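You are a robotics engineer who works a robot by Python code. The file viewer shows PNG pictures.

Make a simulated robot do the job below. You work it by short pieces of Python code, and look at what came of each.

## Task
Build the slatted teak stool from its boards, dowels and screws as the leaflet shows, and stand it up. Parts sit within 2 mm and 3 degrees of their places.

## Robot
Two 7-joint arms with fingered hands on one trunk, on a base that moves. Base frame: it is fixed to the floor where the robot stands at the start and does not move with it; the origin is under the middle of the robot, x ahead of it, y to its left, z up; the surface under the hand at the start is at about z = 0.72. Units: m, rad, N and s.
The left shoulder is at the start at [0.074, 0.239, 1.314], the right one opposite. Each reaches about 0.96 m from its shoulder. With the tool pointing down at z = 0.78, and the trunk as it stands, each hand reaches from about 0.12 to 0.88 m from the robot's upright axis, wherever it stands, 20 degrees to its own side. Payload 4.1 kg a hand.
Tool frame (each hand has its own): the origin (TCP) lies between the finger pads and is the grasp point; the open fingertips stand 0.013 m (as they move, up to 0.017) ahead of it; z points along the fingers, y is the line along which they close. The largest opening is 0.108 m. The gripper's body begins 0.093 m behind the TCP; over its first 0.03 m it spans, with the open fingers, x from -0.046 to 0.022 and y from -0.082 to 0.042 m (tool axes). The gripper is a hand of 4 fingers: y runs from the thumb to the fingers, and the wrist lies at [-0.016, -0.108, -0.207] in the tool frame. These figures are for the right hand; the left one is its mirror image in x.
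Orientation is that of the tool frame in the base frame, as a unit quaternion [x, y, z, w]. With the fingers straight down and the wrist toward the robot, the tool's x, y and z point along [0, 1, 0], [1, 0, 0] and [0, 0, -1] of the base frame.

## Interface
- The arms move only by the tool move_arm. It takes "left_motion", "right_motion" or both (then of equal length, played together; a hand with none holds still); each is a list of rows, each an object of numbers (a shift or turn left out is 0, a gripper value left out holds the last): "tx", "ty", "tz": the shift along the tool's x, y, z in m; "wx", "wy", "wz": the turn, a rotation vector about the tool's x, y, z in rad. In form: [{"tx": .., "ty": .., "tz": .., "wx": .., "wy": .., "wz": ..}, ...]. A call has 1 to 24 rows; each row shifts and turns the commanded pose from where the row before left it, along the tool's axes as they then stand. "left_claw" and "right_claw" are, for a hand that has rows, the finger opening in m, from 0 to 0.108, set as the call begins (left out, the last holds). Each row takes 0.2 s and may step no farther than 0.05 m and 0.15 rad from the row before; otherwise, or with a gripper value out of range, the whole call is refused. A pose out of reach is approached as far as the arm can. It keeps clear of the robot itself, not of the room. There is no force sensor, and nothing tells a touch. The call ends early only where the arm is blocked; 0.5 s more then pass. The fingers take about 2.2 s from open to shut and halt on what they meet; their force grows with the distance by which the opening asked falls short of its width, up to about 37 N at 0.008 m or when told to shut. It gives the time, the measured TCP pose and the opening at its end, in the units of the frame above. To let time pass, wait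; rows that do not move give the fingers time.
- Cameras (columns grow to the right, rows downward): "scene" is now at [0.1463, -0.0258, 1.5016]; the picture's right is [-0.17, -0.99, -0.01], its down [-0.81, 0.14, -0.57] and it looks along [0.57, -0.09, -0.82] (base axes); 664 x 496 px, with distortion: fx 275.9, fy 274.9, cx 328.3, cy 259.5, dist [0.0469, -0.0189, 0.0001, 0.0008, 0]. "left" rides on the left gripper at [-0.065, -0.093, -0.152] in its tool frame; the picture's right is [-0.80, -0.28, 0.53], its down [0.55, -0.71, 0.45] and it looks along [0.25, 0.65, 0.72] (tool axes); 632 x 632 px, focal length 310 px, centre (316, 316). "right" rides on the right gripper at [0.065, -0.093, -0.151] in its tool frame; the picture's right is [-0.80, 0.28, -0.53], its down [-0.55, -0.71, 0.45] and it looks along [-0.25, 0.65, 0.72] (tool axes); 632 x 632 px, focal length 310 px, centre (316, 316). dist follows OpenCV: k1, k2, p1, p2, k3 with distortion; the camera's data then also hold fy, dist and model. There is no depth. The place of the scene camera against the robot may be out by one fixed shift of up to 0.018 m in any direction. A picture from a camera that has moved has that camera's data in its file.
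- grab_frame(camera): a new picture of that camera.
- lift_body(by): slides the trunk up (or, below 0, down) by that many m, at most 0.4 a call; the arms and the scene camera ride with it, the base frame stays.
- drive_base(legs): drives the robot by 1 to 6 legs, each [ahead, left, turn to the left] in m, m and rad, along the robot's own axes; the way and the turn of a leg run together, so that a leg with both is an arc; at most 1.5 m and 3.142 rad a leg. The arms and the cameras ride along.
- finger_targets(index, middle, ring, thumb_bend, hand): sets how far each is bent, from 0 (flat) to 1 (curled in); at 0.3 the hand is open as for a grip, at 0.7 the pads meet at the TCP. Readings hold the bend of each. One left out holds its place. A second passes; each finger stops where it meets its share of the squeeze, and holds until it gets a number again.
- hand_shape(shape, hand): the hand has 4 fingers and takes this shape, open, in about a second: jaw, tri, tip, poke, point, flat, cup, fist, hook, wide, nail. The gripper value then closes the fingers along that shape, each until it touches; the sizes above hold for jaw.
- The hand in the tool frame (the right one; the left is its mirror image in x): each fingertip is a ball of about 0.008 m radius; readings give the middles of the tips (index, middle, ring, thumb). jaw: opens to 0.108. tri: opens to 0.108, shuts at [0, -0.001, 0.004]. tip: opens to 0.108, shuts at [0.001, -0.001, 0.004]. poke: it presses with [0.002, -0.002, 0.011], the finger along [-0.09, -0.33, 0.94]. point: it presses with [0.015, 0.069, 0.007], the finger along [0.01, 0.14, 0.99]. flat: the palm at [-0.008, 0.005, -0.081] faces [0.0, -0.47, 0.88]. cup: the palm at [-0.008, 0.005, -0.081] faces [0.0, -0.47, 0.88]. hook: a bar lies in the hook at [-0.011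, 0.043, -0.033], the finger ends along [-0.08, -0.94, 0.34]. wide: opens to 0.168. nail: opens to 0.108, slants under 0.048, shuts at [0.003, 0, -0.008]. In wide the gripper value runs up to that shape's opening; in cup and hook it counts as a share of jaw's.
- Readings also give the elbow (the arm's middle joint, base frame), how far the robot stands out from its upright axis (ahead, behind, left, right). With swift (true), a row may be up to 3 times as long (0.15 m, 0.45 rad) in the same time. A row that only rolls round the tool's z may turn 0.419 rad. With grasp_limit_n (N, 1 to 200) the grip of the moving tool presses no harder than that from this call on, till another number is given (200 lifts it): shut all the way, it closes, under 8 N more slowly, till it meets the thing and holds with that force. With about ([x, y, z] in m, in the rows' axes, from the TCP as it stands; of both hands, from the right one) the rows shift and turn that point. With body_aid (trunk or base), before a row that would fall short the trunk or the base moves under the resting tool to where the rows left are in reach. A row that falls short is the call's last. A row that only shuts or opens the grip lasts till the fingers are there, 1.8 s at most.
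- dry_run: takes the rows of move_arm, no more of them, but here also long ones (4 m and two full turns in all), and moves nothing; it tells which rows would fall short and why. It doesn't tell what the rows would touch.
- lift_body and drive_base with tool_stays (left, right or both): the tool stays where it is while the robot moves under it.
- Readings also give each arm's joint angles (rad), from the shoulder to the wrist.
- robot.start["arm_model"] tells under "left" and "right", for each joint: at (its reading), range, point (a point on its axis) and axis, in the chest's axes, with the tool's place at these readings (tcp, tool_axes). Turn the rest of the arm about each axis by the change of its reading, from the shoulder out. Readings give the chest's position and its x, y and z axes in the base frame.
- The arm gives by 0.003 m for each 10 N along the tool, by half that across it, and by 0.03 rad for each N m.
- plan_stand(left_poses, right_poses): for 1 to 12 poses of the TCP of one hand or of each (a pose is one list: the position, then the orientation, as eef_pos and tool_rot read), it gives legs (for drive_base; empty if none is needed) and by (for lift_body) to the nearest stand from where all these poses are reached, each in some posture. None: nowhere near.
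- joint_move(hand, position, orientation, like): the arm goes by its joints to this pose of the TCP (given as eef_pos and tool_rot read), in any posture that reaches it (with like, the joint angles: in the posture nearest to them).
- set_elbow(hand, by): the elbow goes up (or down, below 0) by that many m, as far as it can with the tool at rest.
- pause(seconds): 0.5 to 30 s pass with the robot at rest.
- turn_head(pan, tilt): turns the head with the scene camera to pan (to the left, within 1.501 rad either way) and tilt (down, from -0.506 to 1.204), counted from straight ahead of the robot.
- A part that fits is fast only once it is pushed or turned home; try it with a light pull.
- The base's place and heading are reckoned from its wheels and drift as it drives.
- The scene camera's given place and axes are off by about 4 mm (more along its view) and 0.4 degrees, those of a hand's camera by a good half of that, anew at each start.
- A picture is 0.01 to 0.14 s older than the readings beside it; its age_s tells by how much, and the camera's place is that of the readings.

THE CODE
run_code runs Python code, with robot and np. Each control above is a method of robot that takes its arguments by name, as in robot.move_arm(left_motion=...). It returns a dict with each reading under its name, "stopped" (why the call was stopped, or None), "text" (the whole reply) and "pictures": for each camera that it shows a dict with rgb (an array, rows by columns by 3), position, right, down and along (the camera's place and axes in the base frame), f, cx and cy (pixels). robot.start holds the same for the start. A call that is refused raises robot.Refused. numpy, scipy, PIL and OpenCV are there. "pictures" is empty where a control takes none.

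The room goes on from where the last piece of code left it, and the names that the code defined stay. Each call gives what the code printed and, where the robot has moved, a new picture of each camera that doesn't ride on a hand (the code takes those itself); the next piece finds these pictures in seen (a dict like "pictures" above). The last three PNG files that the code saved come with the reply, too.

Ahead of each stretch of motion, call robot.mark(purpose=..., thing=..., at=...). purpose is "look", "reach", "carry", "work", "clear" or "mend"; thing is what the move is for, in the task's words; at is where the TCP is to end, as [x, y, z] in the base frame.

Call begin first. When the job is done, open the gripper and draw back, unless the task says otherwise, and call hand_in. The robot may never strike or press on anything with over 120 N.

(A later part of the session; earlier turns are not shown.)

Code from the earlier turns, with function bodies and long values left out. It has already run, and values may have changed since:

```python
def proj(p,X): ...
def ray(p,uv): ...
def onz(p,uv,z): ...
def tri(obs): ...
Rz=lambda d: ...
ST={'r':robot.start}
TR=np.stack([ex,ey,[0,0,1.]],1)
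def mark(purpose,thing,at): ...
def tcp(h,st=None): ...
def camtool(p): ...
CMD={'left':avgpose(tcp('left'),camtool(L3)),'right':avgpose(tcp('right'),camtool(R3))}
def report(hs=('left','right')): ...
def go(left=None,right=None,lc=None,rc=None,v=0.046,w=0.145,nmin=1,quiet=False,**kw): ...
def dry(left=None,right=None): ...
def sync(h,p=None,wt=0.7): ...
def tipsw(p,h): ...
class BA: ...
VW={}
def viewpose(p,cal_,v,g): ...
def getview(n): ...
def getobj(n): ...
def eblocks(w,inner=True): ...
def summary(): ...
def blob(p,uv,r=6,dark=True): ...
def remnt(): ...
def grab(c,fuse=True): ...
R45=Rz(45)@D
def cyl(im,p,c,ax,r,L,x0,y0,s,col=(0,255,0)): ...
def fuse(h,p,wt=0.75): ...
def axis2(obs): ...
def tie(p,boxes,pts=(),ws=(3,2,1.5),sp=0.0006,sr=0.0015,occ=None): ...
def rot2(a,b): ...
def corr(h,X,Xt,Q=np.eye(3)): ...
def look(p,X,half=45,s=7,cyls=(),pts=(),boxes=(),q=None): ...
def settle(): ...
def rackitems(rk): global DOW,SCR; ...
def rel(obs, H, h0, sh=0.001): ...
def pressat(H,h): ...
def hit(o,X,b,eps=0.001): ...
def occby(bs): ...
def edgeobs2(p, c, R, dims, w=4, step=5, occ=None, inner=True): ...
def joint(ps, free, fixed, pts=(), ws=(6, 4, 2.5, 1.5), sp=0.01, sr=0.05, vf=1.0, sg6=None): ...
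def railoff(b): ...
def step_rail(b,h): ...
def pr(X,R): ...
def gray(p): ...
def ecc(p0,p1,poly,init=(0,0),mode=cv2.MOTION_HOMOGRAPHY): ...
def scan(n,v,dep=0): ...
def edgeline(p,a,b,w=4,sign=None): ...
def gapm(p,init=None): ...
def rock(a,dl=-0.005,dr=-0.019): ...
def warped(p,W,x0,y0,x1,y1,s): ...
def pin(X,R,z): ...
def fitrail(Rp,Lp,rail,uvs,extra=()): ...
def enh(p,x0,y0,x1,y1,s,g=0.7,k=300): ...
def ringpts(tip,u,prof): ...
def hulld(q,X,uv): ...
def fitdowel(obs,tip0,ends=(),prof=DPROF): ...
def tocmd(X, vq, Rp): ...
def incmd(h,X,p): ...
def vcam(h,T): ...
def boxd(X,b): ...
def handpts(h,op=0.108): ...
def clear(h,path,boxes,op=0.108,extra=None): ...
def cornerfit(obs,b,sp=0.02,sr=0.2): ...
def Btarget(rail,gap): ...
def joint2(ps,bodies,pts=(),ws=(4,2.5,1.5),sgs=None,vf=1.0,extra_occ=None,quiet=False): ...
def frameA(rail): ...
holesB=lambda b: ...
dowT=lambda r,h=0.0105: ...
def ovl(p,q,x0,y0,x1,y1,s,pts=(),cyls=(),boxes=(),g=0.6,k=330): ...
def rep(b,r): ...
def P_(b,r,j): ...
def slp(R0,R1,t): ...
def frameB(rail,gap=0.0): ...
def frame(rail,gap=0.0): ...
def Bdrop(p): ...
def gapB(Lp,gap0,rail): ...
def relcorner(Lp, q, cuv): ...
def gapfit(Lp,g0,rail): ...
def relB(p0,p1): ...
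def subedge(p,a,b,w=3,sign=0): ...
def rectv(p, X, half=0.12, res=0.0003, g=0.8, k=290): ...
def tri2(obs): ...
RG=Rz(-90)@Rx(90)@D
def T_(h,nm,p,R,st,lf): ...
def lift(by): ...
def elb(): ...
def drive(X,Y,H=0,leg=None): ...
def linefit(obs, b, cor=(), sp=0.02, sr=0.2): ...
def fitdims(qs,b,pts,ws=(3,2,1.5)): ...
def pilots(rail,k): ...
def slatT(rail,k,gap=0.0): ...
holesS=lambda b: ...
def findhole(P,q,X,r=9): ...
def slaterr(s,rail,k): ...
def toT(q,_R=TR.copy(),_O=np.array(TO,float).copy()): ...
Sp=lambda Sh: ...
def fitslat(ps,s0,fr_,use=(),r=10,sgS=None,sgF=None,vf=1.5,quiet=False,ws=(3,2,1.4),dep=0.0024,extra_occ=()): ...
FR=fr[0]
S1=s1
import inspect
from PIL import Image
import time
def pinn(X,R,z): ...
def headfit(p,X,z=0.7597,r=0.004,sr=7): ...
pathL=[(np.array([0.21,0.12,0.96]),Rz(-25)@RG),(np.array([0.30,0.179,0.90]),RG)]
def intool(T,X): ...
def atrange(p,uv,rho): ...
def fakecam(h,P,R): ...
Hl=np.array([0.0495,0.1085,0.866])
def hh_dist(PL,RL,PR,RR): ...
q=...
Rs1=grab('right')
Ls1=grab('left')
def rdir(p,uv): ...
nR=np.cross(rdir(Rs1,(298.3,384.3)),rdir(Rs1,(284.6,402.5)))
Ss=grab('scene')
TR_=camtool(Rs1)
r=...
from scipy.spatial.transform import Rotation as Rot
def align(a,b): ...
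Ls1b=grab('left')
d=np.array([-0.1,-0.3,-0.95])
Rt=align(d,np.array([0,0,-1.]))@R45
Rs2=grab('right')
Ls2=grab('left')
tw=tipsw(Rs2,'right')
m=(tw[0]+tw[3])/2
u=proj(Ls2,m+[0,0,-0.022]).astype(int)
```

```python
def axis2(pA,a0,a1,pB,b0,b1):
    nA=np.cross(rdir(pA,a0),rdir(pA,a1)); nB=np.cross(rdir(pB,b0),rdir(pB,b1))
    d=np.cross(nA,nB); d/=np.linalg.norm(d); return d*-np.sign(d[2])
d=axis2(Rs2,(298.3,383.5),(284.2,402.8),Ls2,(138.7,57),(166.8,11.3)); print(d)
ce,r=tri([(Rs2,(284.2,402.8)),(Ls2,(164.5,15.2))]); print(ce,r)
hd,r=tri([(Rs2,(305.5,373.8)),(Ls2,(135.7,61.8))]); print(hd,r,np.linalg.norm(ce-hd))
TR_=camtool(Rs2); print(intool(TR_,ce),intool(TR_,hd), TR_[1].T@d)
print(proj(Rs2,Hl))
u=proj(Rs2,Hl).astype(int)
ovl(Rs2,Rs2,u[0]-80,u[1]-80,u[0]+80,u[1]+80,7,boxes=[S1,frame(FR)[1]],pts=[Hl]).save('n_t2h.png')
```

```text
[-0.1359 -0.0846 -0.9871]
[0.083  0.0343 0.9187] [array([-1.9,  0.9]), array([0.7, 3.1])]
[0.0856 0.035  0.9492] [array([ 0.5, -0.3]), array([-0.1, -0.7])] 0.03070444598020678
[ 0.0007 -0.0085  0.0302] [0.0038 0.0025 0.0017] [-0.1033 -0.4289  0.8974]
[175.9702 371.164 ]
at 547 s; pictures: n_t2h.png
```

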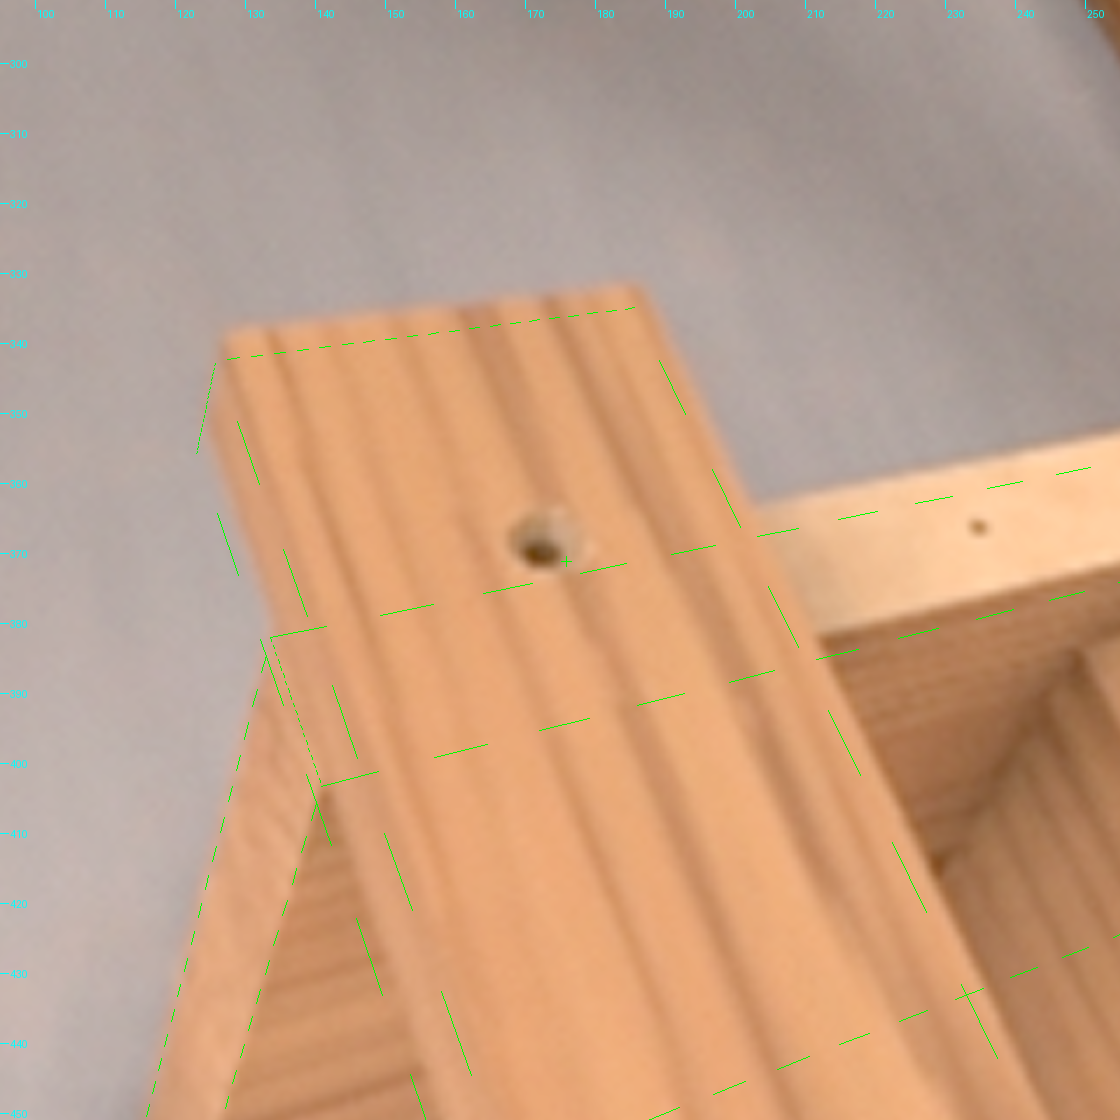

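```python
def shifted(p,X,uv):
    r=rdir(p,uv); v=X-p['position']; e=v-(v@r)*r
    q=dict(p); q['position']=p['position']+e; return q,e
Xi=Rs2['position']+rdir(Rs2,(319.7,355.5))*np.linalg.norm(tw[0]-Rs2['position']); print(Xi-tw[0])
Lq,e=shifted(Ls2,Xi,(129.0,71.3)); print(e)
ce,r=tri([(Rs2,(284.2,402.8)),(Lq,(164.5,15.2))]); print(ce,r,intool(TR_,ce))
hd,r=tri([(Rs2,(305.5,373.8)),(Lq,(135.7,61.8))]); print(hd,r,np.linalg.norm(ce-hd),intool(TR_,hd),(ce-hd)/np.linalg.norm(ce-hd))
Hl2=onz(Rs2,(172.7,367.8),0.866); print(Hl2)
s,fr2,vs=fitslat([Rs2],S1,frame(FR),quiet=False)
print(s[0],holesS(s),slaterr(s,fr2[0],0)); print(vs[0]['position']-Rs2['position'])
```

```text
[0.002  0.0023 0.0036]
[0.0037 0.0006 0.0059]
[0.0838 0.0329 0.9229] [array([ 2.6, -1.2]), array([-1. , -4.2])] [-0.0001 -0.0077  0.0259]
[0.0867 0.0343 0.953 ] [array([ 5.2, -3.5]), array([-1.2, -7.6])] 0.030324464219370854 [ 0.0031  0.0038 -0.002 ] [-0.096  -0.0456 -0.9943]
[0.0481 0.1121 0.866 ]
holes []
body 0 shift [-0.6 -0.2  0.8] turn [-0.35 -0.14 -0.16]
body 1 shift [ 0.2 -0.1 -0.2] turn [-0.02 -0.03 -0.01]
[(0, 0, 112, 0.09), (0, 1, 100, 0.34), (0, 2, 87, 0.26), (0, 3, 36, 0.12)] []
hole-pilot mm L [-0.87  0.2   0.38] R [-0.31  0.22  2.56] roll -0.42
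[ 0.0511 -0.0323  0.8593] [array([0.046 , 0.1072, 0.8665]), array([ 0.0562, -0.1718,  0.8682])] [array([-0.0009,  0.0002,  0.0164]), array([-0.0003,  0.0002,  0.0186])]
[-0.     -0.0011 -0.0023]
at 547 s; pictures: none, as the robot has not moved
```

```python
d=np.array([-0.115,-0.065,-0.99]); Rt2=align(d,np.array([0,0,-1.]))@TR_[1]
CE=np.array([0.0003,-0.0081,0.028])
Hl2=np.array([0.048,0.1108,0.8675])
tg=Hl2+[0,0,0.010]-Rt2@CE; print(tg)
fuse('right',Rs2)
go(right=[(tg+[0.002,-0.005,0.015],Rt2),(tg,Rt2)],v=0.025,w=0.1)
time.sleep(0.4)
Rs3=grab('right'); Ss3=grab('scene')
print(Rs3['st']['right_fingertips'],proj(Rs3,Hl2),proj(Rs3,camtool(Rs3)[0]+camtool(Rs3)[1]@CE))
enh(Rs3,255,370,315,430,15,0.55).save('n_t3r.png')
u=proj(Ss3,Hl2); print(u)
enh(Ss3,int(u[0])-20,int(u[1])-25,int(u[0])+30,int(u[1])+25,16,0.7).save('n_t3s.png')
```

```text
[0.0478 0.1056 0.9062]
rows 6 t 548.5
right tcp [0.0504 0.106  0.9073] off(mm) [2.6 0.3 1.1] rot(mrad) [-6.  1.  6.] grip 0.0 q [ 0.02  0.27 -1.1   1.9  -0.22 -0.62  0.54]
[[0.0033, 0.0071, -0.0069], [-0.0082, -0.0034, -0.0602], [-0.0273, -0.0047, -0.0691], [0.0033, -0.0059, -0.0094]] [274.9619 413.7057] [284.5145 402.6623]
[283.5076 339.6034]
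at 549 s; pictures: scene, n_t3r.png, n_t3s.png
```

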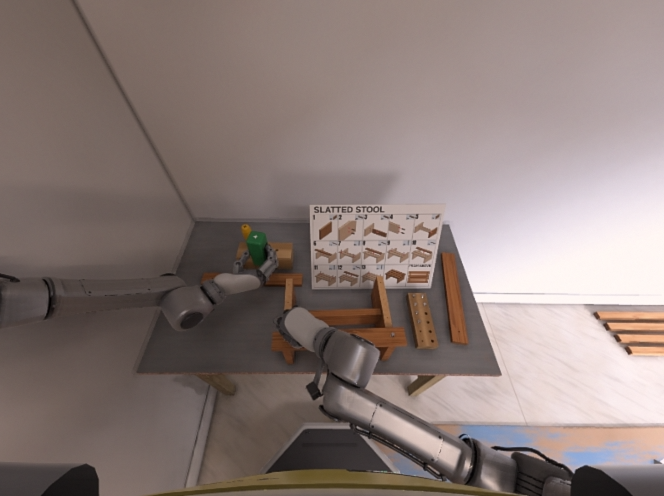

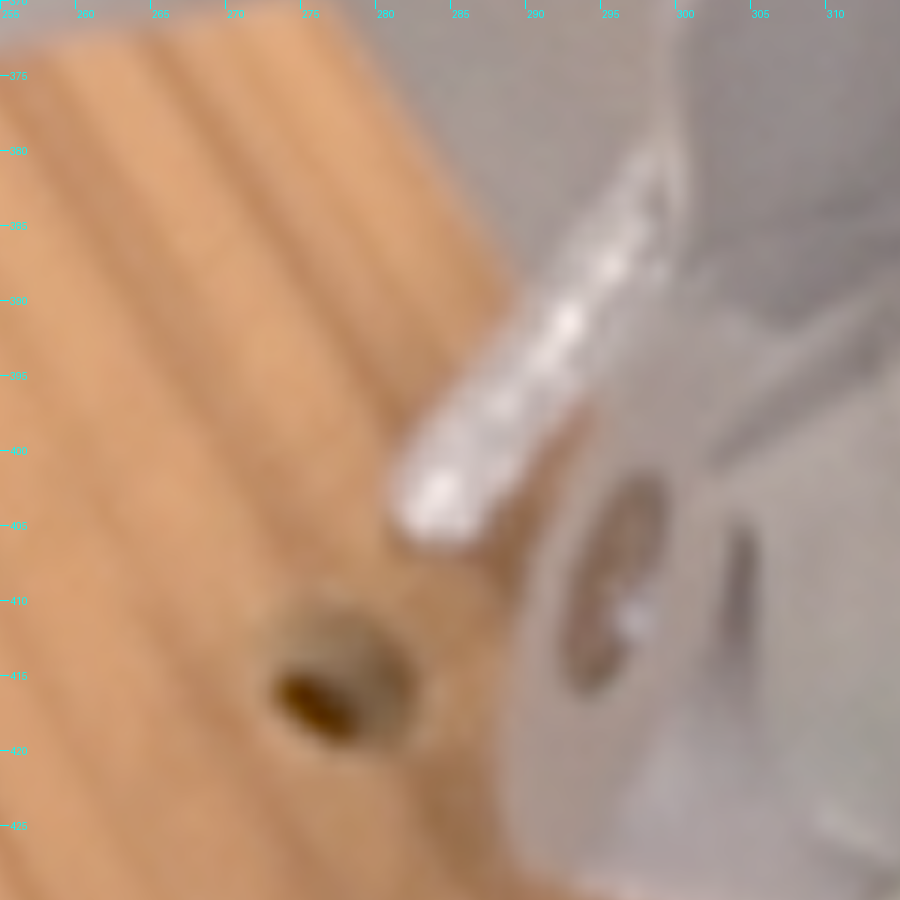

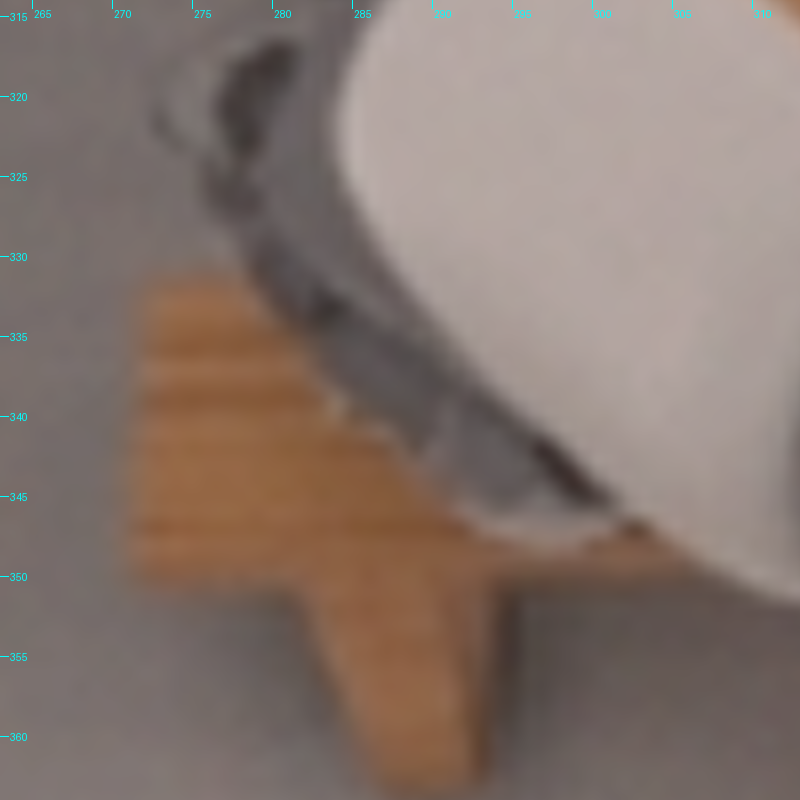

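```python
T3=camtool(Rs3); ce=T3[0]+T3[1]@CE
s,fr2,vs=fitslat([Rs3],S1,frame(FR),quiet=True); dv=vs[0]['position']-Rs3['position']; print(dv,holesS(s)[0]-dv)
for z in [0.866,0.8675,0.869]:
    h=onz(Rs3,(277.8,414.8),z); print(z,h,h-ce)
print(proj(Rs3,ce+[0,0,0.02]),proj(Rs3,ce+[0,0,-0.012]),rdir(Rs3,(284,403)))
print(tri([(Rs2,(172.7,367.8)),(Rs3,(277.8,414.8))]))
```

```text
[ 0.0002 -0.0008 -0.0027] [0.0468 0.1068 0.8686]
0.866 [0.0511 0.1103 0.866 ] [ 0.0015 -0.0006 -0.0124]
0.8675 [0.0496 0.1095 0.8675] [ 0.0001 -0.0014 -0.0109]
0.869 [0.0482 0.1088 0.869 ] [-0.0013 -0.0022 -0.0094]
[299.8473 382.2949] [275.9246 414.0728] [ 0.6603  0.364  -0.6569]
(array([0.0453, 0.1074, 0.8724]), [array([-0.1,  0.4]), array([ 0.1, -0.5])])
at 549 s; pictures: none, as the robot has not moved
```

```python
p0=CMD['right'][0].copy()
go(right=[(p0+[0.0,-0.0014,-0.003],Rt2),(p0+[0.0,-0.0014,-0.0075],Rt2)],v=0.005)
time.sleep(0.3)
Rs4=grab('right')
T3=camtool(Rs4); ce=T3[0]+T3[1]@CE; print(ce,Rs4['st']['right_fingertips'])
enh(Rs4,265,380,305,420,22,0.55).save('n_t4r.png')
```

```text
rows 2 t 549.4
right tcp [0.05   0.104  0.8988] off(mm) [ 2.2 -0.2  0.1] rot(mrad) [-6.  1.  6.] grip 0.0 q [ 0.01  0.27 -1.1   1.87 -0.22 -0.6   0.53]
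[0.0503 0.1091 0.8697] [[0.0033, 0.0071, -0.0069], [-0.0082, -0.0034, -0.0602], [-0.0273, -0.0047, -0.0691], [0.0033, -0.0059, -0.0094]]
at 549 s; pictures: scene, n_t4r.png
```

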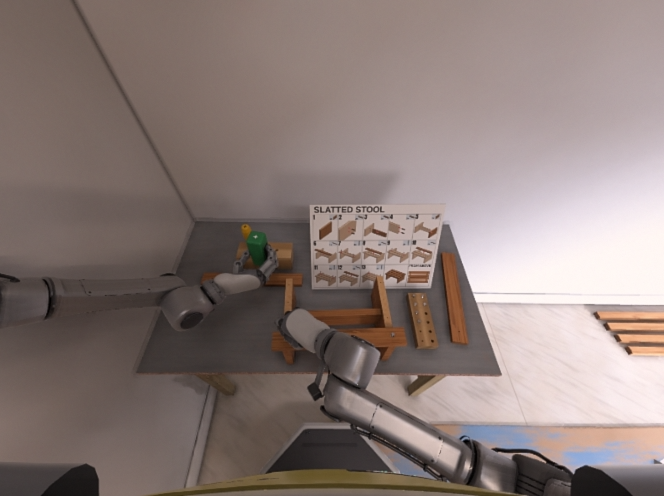

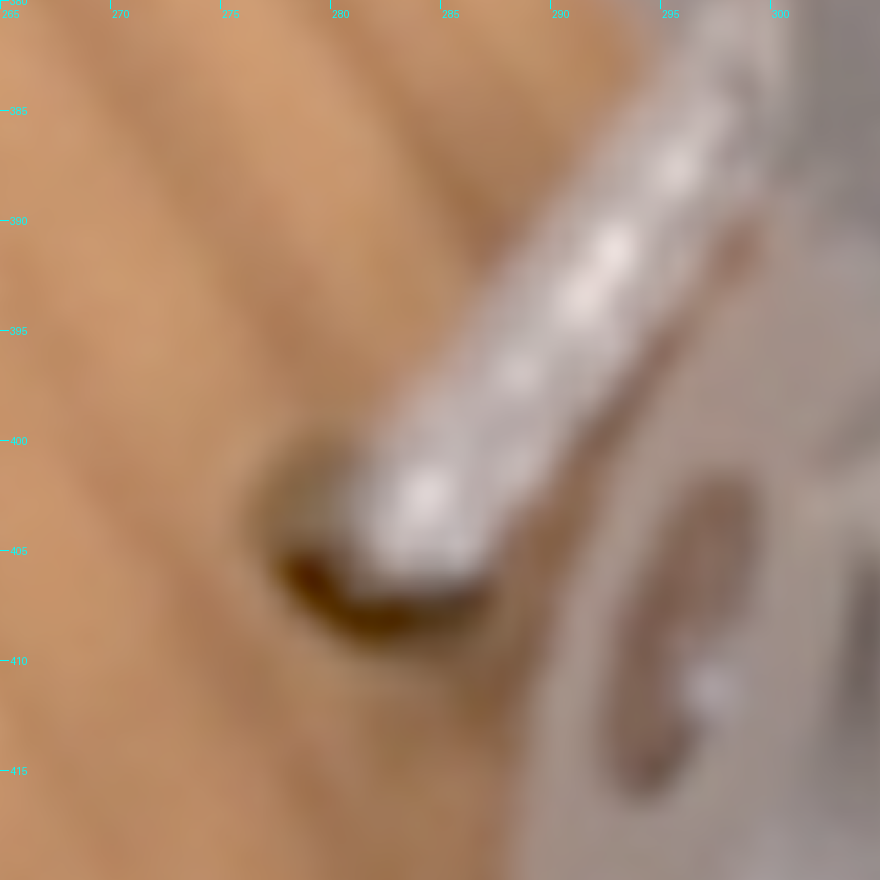

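```python
p0=CMD['right'][0].copy()
go(right=[(p0+[-0.001,0.0004,-0.0015],Rt2)],v=0.005,quiet=True)
go(right=[(p0+[-0.001,0.0004,-0.007],Rt2)],v=0.003)
time.sleep(0.3)
Rs5=grab('right')
T3=camtool(Rs5); ce=T3[0]+T3[1]@CE; print(ce,Rs5['st']['right_fingertips'])
enh(Rs5,270,370,315,415,20,0.55).save('n_t5r.png')
```

```text
rows 2 t 551.2
right tcp [0.0479 0.1037 0.8961] off(mm) [ 1.1 -1.   4.4] rot(mrad) [ 3. -0. -1.] grip 0.0 q [-0.    0.27 -1.09  1.86 -0.23 -0.57  0.54]
[0.0476 0.1095 0.8668] [[0.0026, 0.0078, -0.0066], [-0.0082, -0.0034, -0.0602], [-0.0273, -0.0047, -0.0691], [0.003, -0.0046, -0.0098]]
at 551 s; pictures: scene, n_t5r.png
```

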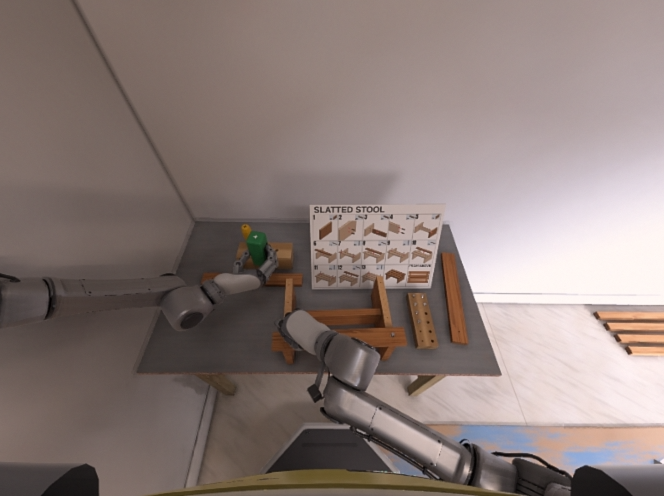

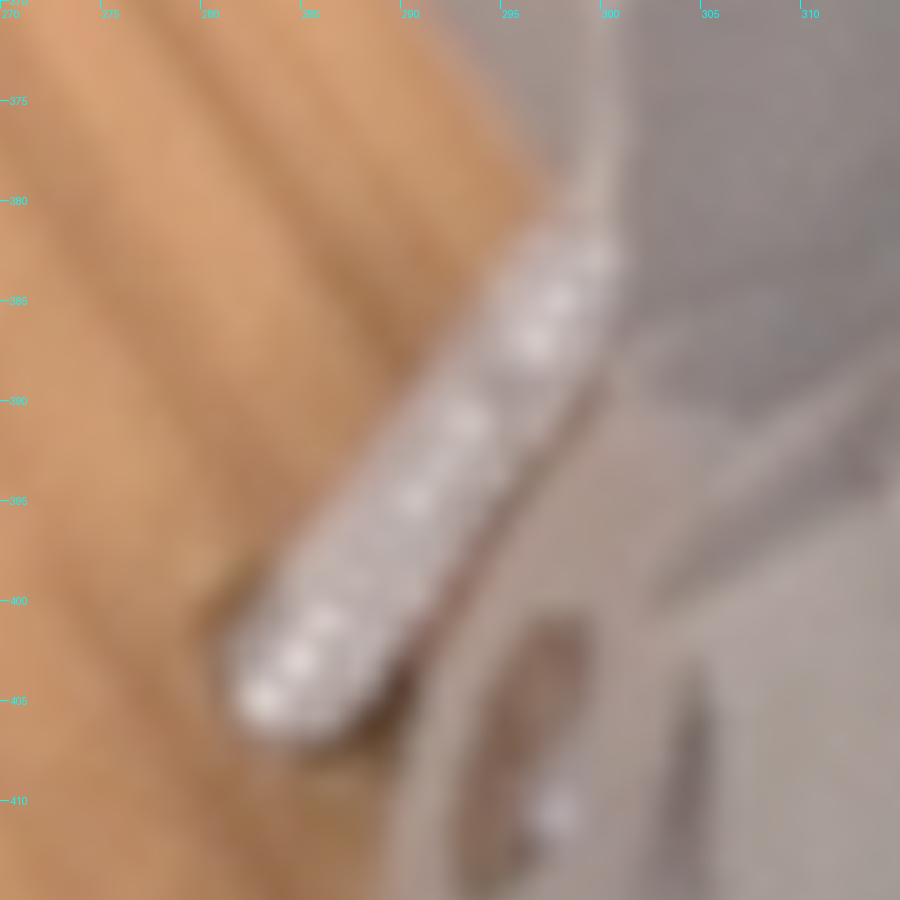

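```python
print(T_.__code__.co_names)
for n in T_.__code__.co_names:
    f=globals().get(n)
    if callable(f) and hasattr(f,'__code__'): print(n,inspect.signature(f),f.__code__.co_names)
st=Rs5['st']; print({k:v for k,v in st.items() if 'right' not in k})
am=robot.start['arm_model']['left']; print(am)
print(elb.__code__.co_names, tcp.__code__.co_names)
```

```text
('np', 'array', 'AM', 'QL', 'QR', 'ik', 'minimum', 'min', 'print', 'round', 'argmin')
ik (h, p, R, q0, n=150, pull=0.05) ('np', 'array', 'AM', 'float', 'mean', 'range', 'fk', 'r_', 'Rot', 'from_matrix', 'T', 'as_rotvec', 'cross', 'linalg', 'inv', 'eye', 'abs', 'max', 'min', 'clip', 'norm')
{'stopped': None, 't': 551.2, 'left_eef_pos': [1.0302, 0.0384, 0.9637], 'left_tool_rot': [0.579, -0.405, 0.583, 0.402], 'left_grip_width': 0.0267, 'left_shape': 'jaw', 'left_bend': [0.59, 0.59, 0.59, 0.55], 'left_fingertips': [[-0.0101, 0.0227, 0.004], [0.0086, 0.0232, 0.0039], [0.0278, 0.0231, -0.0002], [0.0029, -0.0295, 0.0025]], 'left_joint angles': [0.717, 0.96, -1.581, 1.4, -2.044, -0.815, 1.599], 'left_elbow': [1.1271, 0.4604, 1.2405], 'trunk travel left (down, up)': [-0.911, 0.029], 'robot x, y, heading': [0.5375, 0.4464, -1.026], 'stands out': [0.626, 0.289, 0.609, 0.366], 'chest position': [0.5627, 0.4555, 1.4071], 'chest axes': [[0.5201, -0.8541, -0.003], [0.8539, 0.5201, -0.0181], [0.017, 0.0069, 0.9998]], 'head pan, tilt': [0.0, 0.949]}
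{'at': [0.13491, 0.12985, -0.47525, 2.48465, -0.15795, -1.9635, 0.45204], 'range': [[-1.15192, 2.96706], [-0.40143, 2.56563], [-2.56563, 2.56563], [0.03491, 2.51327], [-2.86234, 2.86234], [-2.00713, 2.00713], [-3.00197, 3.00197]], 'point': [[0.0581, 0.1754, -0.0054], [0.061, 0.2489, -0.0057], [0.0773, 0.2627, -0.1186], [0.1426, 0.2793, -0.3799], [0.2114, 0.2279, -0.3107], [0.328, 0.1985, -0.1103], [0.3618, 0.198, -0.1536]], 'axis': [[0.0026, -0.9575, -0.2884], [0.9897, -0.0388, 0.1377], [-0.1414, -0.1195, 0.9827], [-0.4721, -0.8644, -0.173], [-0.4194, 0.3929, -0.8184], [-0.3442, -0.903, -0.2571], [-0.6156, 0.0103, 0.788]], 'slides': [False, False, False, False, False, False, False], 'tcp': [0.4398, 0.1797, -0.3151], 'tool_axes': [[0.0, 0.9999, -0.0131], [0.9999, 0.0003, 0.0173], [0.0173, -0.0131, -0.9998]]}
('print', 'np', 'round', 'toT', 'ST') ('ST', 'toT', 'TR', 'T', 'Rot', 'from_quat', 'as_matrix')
at 551 s; pictures: none, as the robot has not moved
```

```python
def fk2(h,q):
    am=robot.start['arm_model'][h]; Rm=np.eye(3); t=np.zeros(3); P=[];A=[]
    for i in range(7):
        a=np.array(am['axis'][i]); a/=np.linalg.norm(a); p=np.array(am['point'][i])
        pw=Rm@p+t; aw=Rm@a; P.append(pw);A.append(aw)
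        Q=Rot.from_rotvec(aw*(q[i]-am['at'][i])).as_matrix()
        Rm=Q@Rm; t=Q@(t-pw)+pw
    return Rm@np.array(am['tcp'])+t, Rm@np.array(am['tool_axes']).T, np.array(P),np.array(A)
def chest(st):
    return toT(np.array(st['chest position'])), TR.T@np.array(st['chest axes']).T
def armsim(h,path,st=None,q=None,ch=None,n=12,wr=0.3):
    st=st or ST; c,Rc=ch or chest(st); q=np.array(st[h+'_joint angles'] if q is None else q,float); out=[]
    for P,R in path:
        Pc=Rc.T@(np.array(P)-c); Rr=Rc.T@R
        p0,R0,_,_=fk2(h,q)
        for k in range(1,n+1):
            pt=p0+(Pc-p0)*k/n; Rk=Rot.from_rotvec(Rot.from_matrix(Rr@R0.T).as_rotvec()*k/n).as_matrix()@R0
            for it in range(3):
                p,Rn,Ps,As=fk2(h,q); J=np.vstack([np.cross(As,p-Ps).T,As.T*wr])
                e=np.r_[pt-p,Rot.from_matrix(Rk@Rn.T).as_rotvec()*wr]
                q=q+J.T@np.linalg.solve(J@J.T+1e-6*np.eye(6),e)
        p,Rn,Ps,As=fk2(h,q); out.append((q.copy(),c+Rc@Ps[3],c+Rc@Ps[5]))
    return out
st=Rs5['st']; c,Rc=chest(st); p,Rn,Ps,As=fk2('left',st['left_joint angles']); print(c+Rc@p,tcp('left',st)[0],c+Rc@Ps[3],toT(np.array(st['left_elbow'])))
for o in armsim('left',pathL+[(np.array([0.352,0.179,0.896]),RG),(np.array([0.405,0.179,0.878]),RG),(np.array([0.405,0.179,0.953]),RG),(np.array([0.33,0.19,0.96]),RG),tcp('left',st)],st=Rs5['st'],q=[0.96,0.8,-1.84,1.49,-2.39,-0.84,1.83]): print(np.round(o[0],2),np.round(o[1],3))
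```

```text
[0.2543 0.1893 0.9626] [0.2611 0.1825 0.9637] [-0.0511  0.5179  1.2262] [-0.0464  0.4872  1.2405]
[ 0.81  0.9  -1.69  1.44 -2.19 -0.82  1.69] [-0.023  0.497  1.232]
[ 0.62  0.74 -1.48  1.13 -1.94 -0.81  1.51] [-0.051  0.46   1.16 ]
[ 0.71  0.66 -1.5   0.93 -1.99 -0.81  1.67] [-0.021  0.428  1.163]
[ 0.78  0.49 -1.56  0.57 -2.08 -0.88  1.91] [0.007 0.364 1.156]
[ 0.82  0.7  -1.5   0.96 -1.97 -0.72  1.72] [0.007 0.432 1.2  ]
[ 0.69  0.84 -1.45  1.26 -1.88 -0.72  1.5 ] [-0.039  0.486  1.197]
[ 0.72  0.95 -1.57  1.4  -2.05 -0.78  1.6 ] [-0.048  0.515  1.225]
at 551 s; pictures: none, as the robot has not moved
```

```python
s4=(toT(np.array(st['left_elbow']))-(c+Rc@Ps[3]))@(Rc@As[3]); print(s4, toT(np.array(st['left_elbow']))-(c+Rc@Ps[3])-s4*(Rc@As[3]))
def elbq(h,q,ch):
    c,Rc=ch; p,Rn,Ps,As=fk2(h,q); s=s4 if h=='left' else S4R
    return c+Rc@(Ps[3]+s*As[3])
p_,Rn_,Ps_,As_=fk2('right',st['right_joint angles']); S4R=(toT(np.array(st['right_elbow']))-(c+Rc@Ps_[3]))@(Rc@As_[3]); print(S4R)
def nullmove(h,q,ch,dz):
    q=np.array(q,float); z0=elbq(h,q,ch)[2]; p0,R0,_,_=fk2(h,q)
    for it in range(200):
        p,Rn,Ps,As=fk2(h,q); J=np.vstack([np.cross(As,p-Ps).T,As.T]); nv=np.linalg.svd(J)[2][-1]
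        g=(elbq(h,q+1e-3*nv,ch)[2]-elbq(h,q,ch)[2])/1e-3; e=z0+dz-elbq(h,q,ch)[2]
        if abs(e)<1e-3 or abs(g)<0.005: break
        q=q+nv*np.clip(e/g,-0.04,0.04)
        p,Rn,Ps,As=fk2(h,q); J=np.vstack([np.cross(As,p-Ps).T,As.T]); q=q+np.linalg.pinv(J)@np.r_[p0-p,Rot.from_matrix(R0@Rn.T).as_rotvec()]
    return q
def sim(h,path,q=None,ch=None,st=None):
    st=st or ST; ch=ch or chest(st); rg=np.array(robot.start['arm_model'][h]['range'])
    for (P,R),o in zip(path,armsim(h,path,st=st,q=q,ch=ch)):
        mg=np.minimum(o[0]-rg[:,0],rg[:,1]-o[0])
        print(' ',np.round(P,3),np.round(o[0],2),'elb',np.round(elbq(h,o[0],ch),3),'wr',np.round(o[2],2),'mg %.2f j%d'%(mg.min(),mg.argmin()+1))
    return o[0]
ch=chest(st); q0=st['left_joint angles']
for dz in [0,0.05,0.09]:
    q1=nullmove('left',q0,ch,dz); print(dz,np.round(q1,2),elbq('left',q1,ch))
    sim('left',[(np.array([0.17,0.205,0.965]),Rz(-20)@RG),(np.array([0.13,0.18,1.05]),Rz(-20)@RG),(np.array([0.05,0.108,1.04]),Rz(-20)@RG),(np.array([0.06,-0.17,1.04]),Rz(-45)@RG),(np.array([0.33,0.15,1.04]),RG),(np.array([0.405,0.179,0.96]),RG),(np.array([0.405,0.179,0.878]),RG)],q=q1,st=st)
```

```text
-0.01831118443743716 [-0.0092 -0.0272  0.0027]
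0.01498299186418905
0 [ 0.72  0.96 -1.58  1.4  -2.04 -0.82  1.6 ] [-0.0373  0.5144  1.2378]
  [0.17  0.205 0.965] [ 0.71  1.08 -1.68  1.54 -2.19 -0.9   1.64] elb [-0.06   0.545  1.263] wr [0.01 0.38 0.98] mg 0.68 j5
  [0.13 0.18 1.05] [ 0.72  1.24 -1.64  1.89 -2.06 -0.75  1.45] elb [-0.084  0.577  1.307] wr [-0.03  0.35  1.07] mg 0.62 j4
  [0.05  0.108 1.04 ] [ 0.52  1.11 -1.59  2.02 -1.91 -0.69  1.05] elb [-0.108  0.562  1.236] wr [-0.11  0.28  1.06] mg 0.49 j4
  [ 0.06 -0.17  1.04] [ 0.87  0.5  -1.65  1.69 -1.92 -0.41  1.24] elb [0.04  0.354 1.191] wr [-0.01  0.05  1.06] mg 0.82 j4
  [0.33 0.15 1.04] [ 0.72  0.9  -1.37  1.5  -1.65 -0.59  1.21] elb [-0.026  0.499  1.231] wr [0.12 0.26 1.06] mg 1.01 j4
  [0.405 0.179 0.96 ] [ 0.84  0.71 -1.52  0.99 -1.93 -0.72  1.7 ] elb [0.021 0.433 1.219] wr [0.2  0.29 0.98] mg 0.93 j5
  [0.405 0.179 0.878] [ 0.79  0.49 -1.59  0.56 -2.05 -0.89  1.91] elb [0.022 0.359 1.169] wr [0.2  0.29 0.89] mg 0.53 j4
0.05 [ 1.07  0.83 -2.26  1.37 -1.58 -1.21  1.5 ] [0.0452 0.4501 1.2878]
  [0.17  0.205 0.965] [ 1.07  0.91 -2.35  1.5  -1.75 -1.28  1.47] elb [0.032 0.475 1.299] wr [0.01 0.38 0.98] mg 0.21 j3
  [0.13 0.18 1.05] [ 1.2   1.04 -2.38  1.85 -1.71 -1.2   1.28] elb [0.024 0.504 1.358] wr [-0.03  0.35  1.07] mg 0.18 j3
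  [0.05  0.108 1.04 ] [ 1.03  0.91 -2.33  2.   -1.6  -1.22  0.92] elb [0.023 0.48  1.288] wr [-0.11  0.28  1.06] mg 0.24 j3
  [ 0.06 -0.17  1.04] [ 1.23  0.36 -2.14  1.68 -1.49 -0.88  1.13] elb [0.103 0.268 1.283] wr [-0.01  0.05  1.06] mg 0.42 j3
  [0.33 0.15 1.04] [ 1.16  0.84 -2.1   1.51 -1.27 -1.04  1.28] elb [0.061 0.444 1.324] wr [0.12 0.26 1.06] mg 0.47 j3
  [0.405 0.179 0.96 ] [ 1.08  0.64 -2.14  0.97 -1.42 -1.02  1.67] elb [0.07  0.387 1.266] wr [0.2  0.29 0.98] mg 0.43 j3
  [0.405 0.179 0.878] [ 0.92  0.44 -2.18  0.54 -1.48 -1.06  1.88] elb [0.044 0.328 1.185] wr [0.2  0.29 0.89] mg 0.39 j3
0.09 [ 1.28  0.56 -2.8   1.38 -1.17 -1.58  1.57] [0.0966 0.3518 1.3069]
  [0.17  0.205 0.965] [ 1.26  0.59 -2.89  1.49 -1.35 -1.7   1.48] elb [0.091 0.366 1.303] wr [0.01 0.38 0.98] mg -0.32 j3
  [0.13 0.18 1.05] [ 1.43  0.64 -2.93  1.84 -1.38 -1.72  1.29] elb [0.105 0.367 1.37 ] wr [-0.03  0.35  1.07] mg -0.36 j3
  [0.05  0.108 1.04 ] [ 1.3   0.51 -2.83  1.99 -1.33 -1.76  0.98] elb [0.102 0.331 1.308] wr [-0.11  0.28  1.06] mg -0.26 j3
  [ 0.06 -0.17  1.04] [ 1.52  0.07 -2.56  1.68 -1.18 -1.34  1.26] elb [0.106 0.141 1.354] wr [-0.01  0.05  1.06] mg 0.01 j3
  [0.33 0.15 1.04] [ 1.45  0.59 -2.66  1.53 -0.95 -1.41  1.47] elb [0.113 0.341 1.377] wr [0.12 0.26 1.06] mg -0.09 j3
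  [0.405 0.179 0.96 ] [ 1.26  0.47 -2.68  1.   -0.98 -1.28  1.77] elb [0.1   0.319 1.291] wr [0.2  0.29 0.98] mg -0.11 j3
  [0.405 0.179 0.878] [ 1.02  0.34 -2.71  0.57 -0.98 -1.21  1.92] elb [0.056 0.294 1.193] wr [0.2  0.29 0.89] mg -0.15 j3
at 551 s; pictures: none, as the robot has not moved
```

```python
mark('mend','screw',(0.17,0.205,0.965))
p0=CMD['right'][0].copy()
go(right=[(p0+[0,0,0.0042],Rt2)],v=0.005)
r=robot.set_elbow(hand='left',by=0.055); print(r['stopped'])
settle(); report(); elb()
print(elbq('left',ST['left_joint angles'],chest(ST)))
VW=(np.array([0.175,0.205,0.965]),Rz(-20)@RG)
sim('left',[(np.array([0.22,0.2,0.965]),Rz(-20)@RG),VW])
q=fakecam('left',*VW); print(proj(q,Hl2),hh_dist(*VW,*CMD['right']))
```

```text
rows 1 t 552.0
right tcp [0.0485 0.1039 0.8966] off(mm) [ 1.7 -0.8  0.7] rot(mrad) [ 1.  1. -1.] grip 0.0 q [-0.    0.27 -1.09  1.87 -0.23 -0.58  0.53]
stopped (left hand): the arm was blocked; the commanded pose is now the measured one
left tcp [0.2609 0.1821 0.9638] off(mm) [-2.9 -0.5  0. ] rot(mrad) [-1.  1. -1.] grip 0.0267 q [ 0.72  0.96 -1.58  1.4  -2.04 -0.82  1.6 ]
right tcp [0.0485 0.1039 0.8966] off(mm) [ 1.7 -0.8  0.7] rot(mrad) [ 1.  1. -1.] grip 0.0 q [-0.    0.27 -1.09  1.87 -0.23 -0.58  0.53]
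elbows [-0.046  0.487  1.24 ] [-0.263 -0.337  1.029]
Traceback (most recent call last):
  File "code231", line 6, in <module>
    print(elbq('left',ST['left_joint angles'],chest(ST)))
                      ~~^^^^^^^^^^^^^^^^^^^^^
KeyError: 'left_joint angles'
at 553 s; pictures: scene
```

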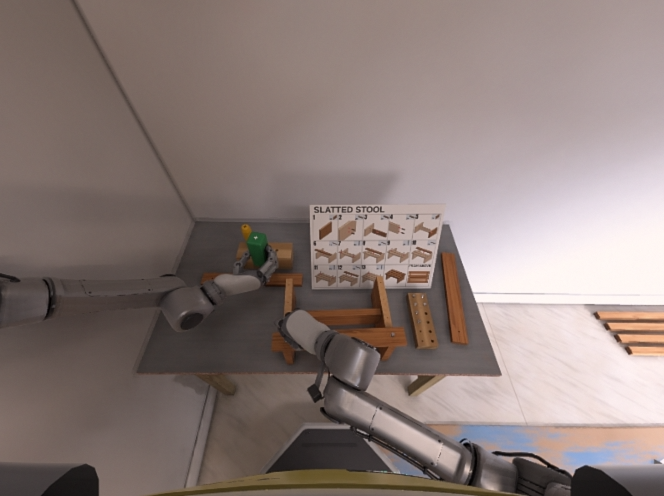

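```python
print(type(ST),list(ST.keys())[:10])
def now():
    return ST['st'] if 'st' in ST else [v for v in ST.values() if isinstance(v,dict) and 'left_joint angles' in v][0]
st=now(); print(st['t'],st['left_joint angles'])
sync('left')
print(CMD['left'])
ch=chest(st)
for P,yw in [((0.30,0.17,0.965),-10),((0.28,0.17,0.965),-5),((0.26,0.17,0.965),0),((0.26,0.175,0.965),10)]:
    q1=sim('left',[(np.array(P),Rz(yw)@RG)],st=st)
    for dz in [0.02,0.04,0.06]:
        q2=nullmove('left',q1,ch,dz); print('    ',dz,np.round(q2,2),elbq('left',q2,ch))
```

```text
<class 'dict'> ['r']
552.0 [0.717, 0.96, -1.581, 1.401, -2.042, -0.815, 1.599]
(array([0.2617, 0.1822, 0.9638]), array([[-0.0019, -0.1956,  0.9807],
       [-0.0039, -0.9807, -0.1956],
       [ 1.    , -0.0042,  0.0011]]))
  [0.3   0.17  0.965] [ 0.77  0.89 -1.57  1.3  -2.02 -0.77  1.64] elb [-0.014  0.49   1.234] wr [0.12 0.31 0.98] mg 0.84 j5
     0.02 [ 0.88  0.87 -1.78  1.29 -1.85 -0.88  1.59] [0.0108 0.4751 1.2532]
     0.04 [ 1.01  0.82 -2.02  1.28 -1.68 -1.02  1.56] [0.0379 0.4521 1.2733]
     0.06 [ 1.14  0.73 -2.32  1.28 -1.46 -1.2   1.56] [0.0684 0.4138 1.2939]
  [0.28  0.17  0.965] [ 0.68  0.9  -1.49  1.4  -1.9  -0.74  1.45] elb [-0.038  0.5    1.216] wr [0.08 0.3  0.98] mg 0.96 j5
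     0.02 [ 0.79  0.89 -1.7   1.39 -1.75 -0.85  1.41] [-0.0112  0.4883  1.2361]
     0.04 [ 0.91  0.86 -1.92  1.38 -1.61 -0.98  1.39] [0.0162 0.4704 1.2561]
     0.06 [ 1.04  0.8  -2.15  1.38 -1.46 -1.13  1.4 ] [0.044  0.4443 1.2755]
  [0.26  0.17  0.965] [ 0.58  0.89 -1.42  1.47 -1.78 -0.73  1.25] elb [-0.063  0.505  1.196] wr [0.05 0.28 0.98] mg 1.04 j4
     0.02 [ 0.69  0.89 -1.62  1.47 -1.65 -0.85  1.23] [-0.0353  0.4973  1.2154]
     0.04 [ 0.82  0.88 -1.82  1.47 -1.54 -0.98  1.22] [-0.0067  0.4832  1.2357]
     0.06 [ 0.94  0.84 -2.03  1.47 -1.42 -1.11  1.24] [0.022  0.4624 1.2555]
  [0.26  0.175 0.965] [ 0.47  0.83 -1.32  1.51 -1.57 -0.77  0.97] elb [-0.088  0.495  1.161] wr [0.04 0.25 0.98] mg 1.00 j4
     0.02 [ 0.57  0.84 -1.48  1.51 -1.48 -0.87  0.97] [-0.062   0.4919  1.1805]
     0.04 [ 0.69  0.85 -1.67  1.51 -1.39 -0.99  0.99] [-0.0329  0.4836  1.2015]
     0.06 [ 0.8   0.83 -1.84  1.52 -1.3  -1.1   1.02] [-0.0063  0.471   1.2205]
at 553 s; pictures: none, as the robot has not moved
```

```python
go(left=[(np.array([0.315,0.168,0.965]),CMD['left'][1])],v=0.02); elb()
r=robot.set_elbow(hand='left',by=0.055); print(r['stopped'])
ST['r']=r; report(); elb()
st=now(); print(elbq('left',st['left_joint angles'],chest(st)))
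VW=(np.array([0.175,0.205,0.965]),Rz(-20)@RG)
sim('left',[(np.array([0.24,0.19,0.965]),Rz(-15)@RG),VW],st=st)
q=fakecam('left',*VW); print(proj(q,Hl2),hh_dist(*VW,*CMD['right']))
```

```text
rows 3 t 554.0
left tcp [0.3145 0.1708 0.9668] off(mm) [-0.5  2.8  1.8] rot(mrad) [ 0. -1. -3.] grip 0.0267 q [ 0.8   0.89 -1.59  1.28 -2.06 -0.79  1.7 ]
elbows [-0.016  0.462  1.242] [-0.262 -0.337  1.028]
None
left tcp [0.3138 0.1707 0.967 ] off(mm) [-1.2  2.7  2. ] rot(mrad) [-1.  2. -3.] grip 0.0267 q [ 1.12  0.76 -2.26  1.24 -1.55 -1.16  1.6 ]
right tcp [0.0464 0.1058 0.898 ] off(mm) [-0.4  1.1  2.1] rot(mrad) [-1.  1. -1.] grip 0.0 q [-0.    0.27 -1.09  1.87 -0.23 -0.58  0.53]
elbows [0.059 0.407 1.297] [-0.262 -0.334  1.027]
[0.0627 0.4256 1.2907]
  [0.24  0.19  0.965] [ 1.11  0.83 -2.31  1.39 -1.62 -1.22  1.52] elb [0.049 0.452 1.296] wr [0.07 0.35 0.98] mg 0.26 j3
  [0.175 0.205 0.965] [ 1.09  0.89 -2.37  1.49 -1.73 -1.29  1.48] elb [0.036 0.473 1.3  ] wr [0.02 0.38 0.98] mg 0.19 j3
[311.6693  68.0867] 0.08357346278301692
at 555 s; pictures: scene
```

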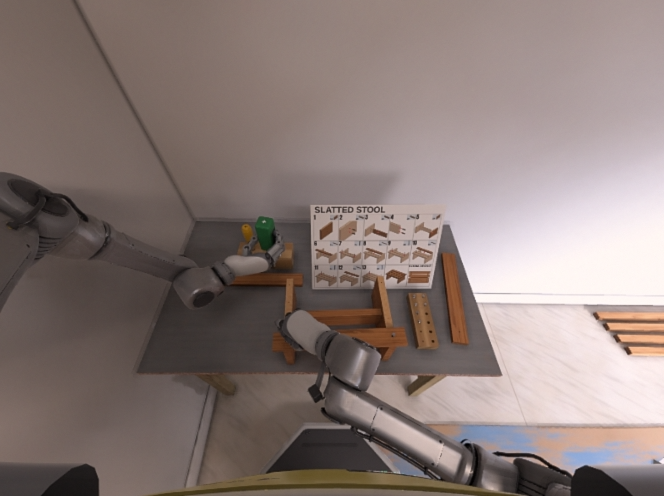

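```python
VW=(np.array([0.178,0.192,0.965]),Rz(-20)@RG)
print(proj(fakecam('left',*VW),Hl2),hh_dist(*VW,*CMD['right']))
go(left=[VW],v=0.03); elb()
time.sleep(0.3)
Rs6=grab('right'); Ls6=grab('left')
u=proj(Ls6,Hl2+[0,0,0.012]).astype(int)
enh(Rs6,270,370,315,415,20,0.55).save('n_t6r.png')
enh(Ls6,u[0]-40,max(u[1]-40,0),u[0]+40,max(u[1]-40,0)+80,14,0.9).save('n_t6l.png')
```

```text
[310.1011  58.4223] 0.07358563259253614
rows 6 t 557.1
left tcp [0.1751 0.1891 0.9653] off(mm) [-2.9 -2.9  0.3] rot(mrad) [ 4. -2. -4.] grip 0.0268 q [ 0.98  0.96 -2.17  1.51 -1.86 -1.17  1.48]
elbows [0.    0.475 1.293] [-0.265 -0.338  1.03 ]
at 557 s; pictures: scene, n_t6r.png, n_t6l.png
```

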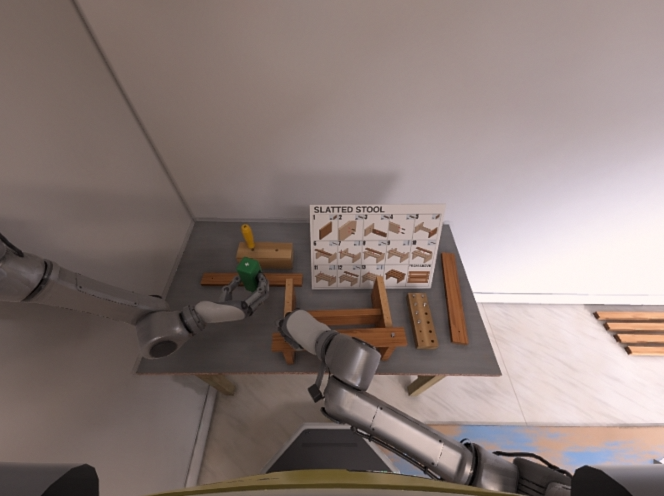

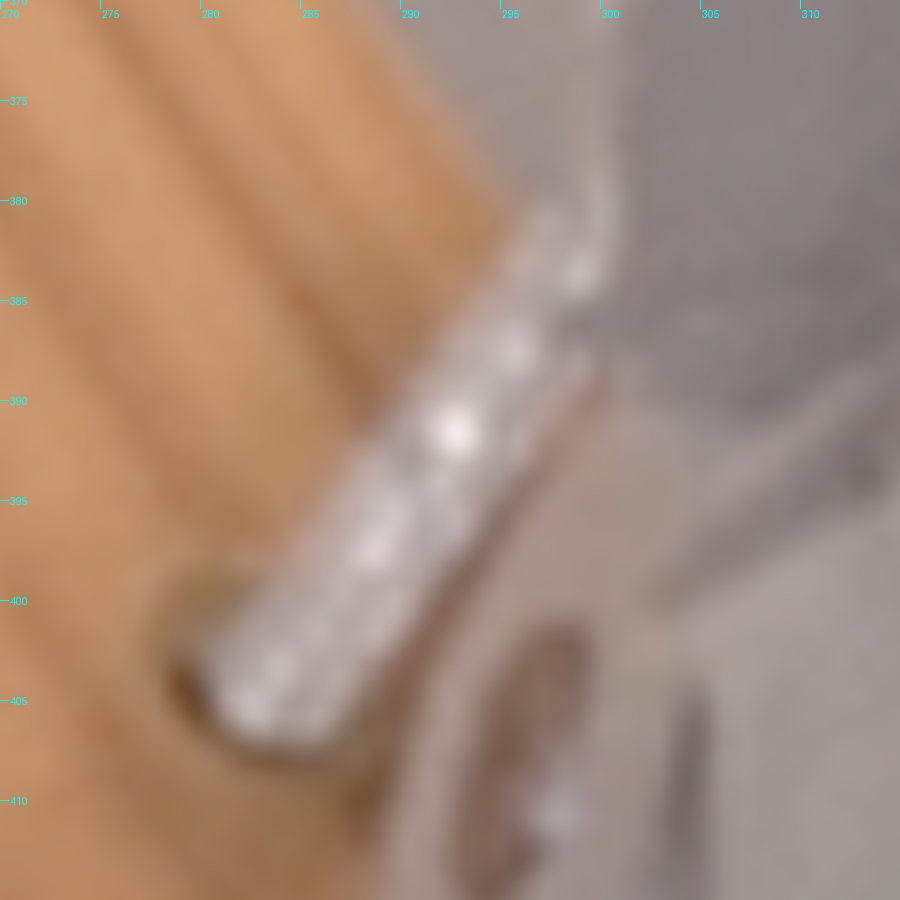

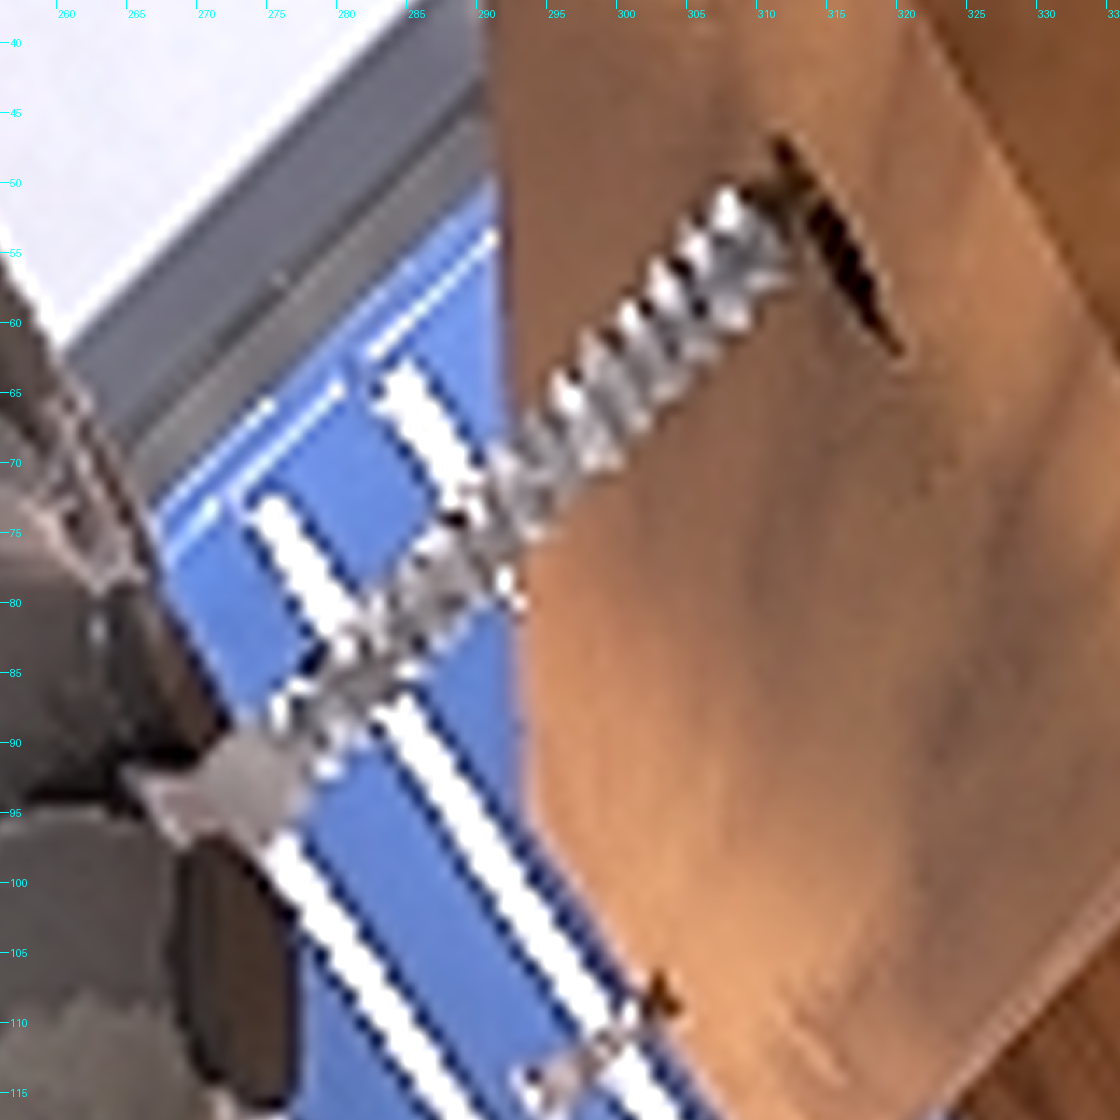

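```python
tp,r1=tri([(Rs6,(281.9,406.4)),(Ls6,(313.0,49.6))]); hl,r2=tri([(Rs6,(283.2,403.0)),(Ls6,(316.0,55.0))])
print(tp,r1,hl,r2,hl-tp)
d=axis2(Rs6,(297.8,384.0),(283.5,404.3),Ls6,(274,92.3),(310,54)); print(d)
T3=camtool(Rs6); print(intool(T3,tp),T3[0],CMD['right'][0])
```

```text
[0.045  0.1079 0.8653] [array([-2.6,  1.1]), array([-0.2,  4.2])] [0.0478 0.1099 0.8655] [array([-2.1,  0.9]), array([-0.2,  3.5])] [0.0028 0.002  0.0002]
[-0.0544 -0.053  -0.9971]
[ 0.0018 -0.0119  0.0297] [0.0481 0.1035 0.8969] [0.0468 0.1046 0.8959]
at 557 s; pictures: none, as the robot has not moved
```

```python
mark('carry','screw',(0.048,0.108,0.885))
p0,R0=CMD['right']; Q=align(d,np.array([0,0,-1.])); Rt3=Q@R0
TPt=intool(T3,tp)
p1=p0+R0@TPt+[0.0028,0.002,0.002]-Rt3@TPt
go(right=[(p0+[0,0,0.002],R0)],quiet=True)
go(right=[(p1,Rt3)],v=0.005,w=0.05)
time.sleep(0.3)
Rs7=grab('right'); Ls7=grab('left')
W=Image.new('RGB',(1440,720))
W.paste(enh(Rs7,268,375,313,420,16,0.55),(0,0)); W.paste(enh(Ls7,265,40,325,100,12,0.9),(720,0)); W.save('n_t7.png')
```

```text
rows 2 t 558.7
right tcp [0.0478 0.1045 0.8989] off(mm) [-0.1 -0.4  1.2] rot(mrad) [-4. -0. -1.] grip 0.0 q [-0.05  0.26 -1.06  1.84 -0.29 -0.47  0.53]
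at 559 s; pictures: scene, n_t7.png
```

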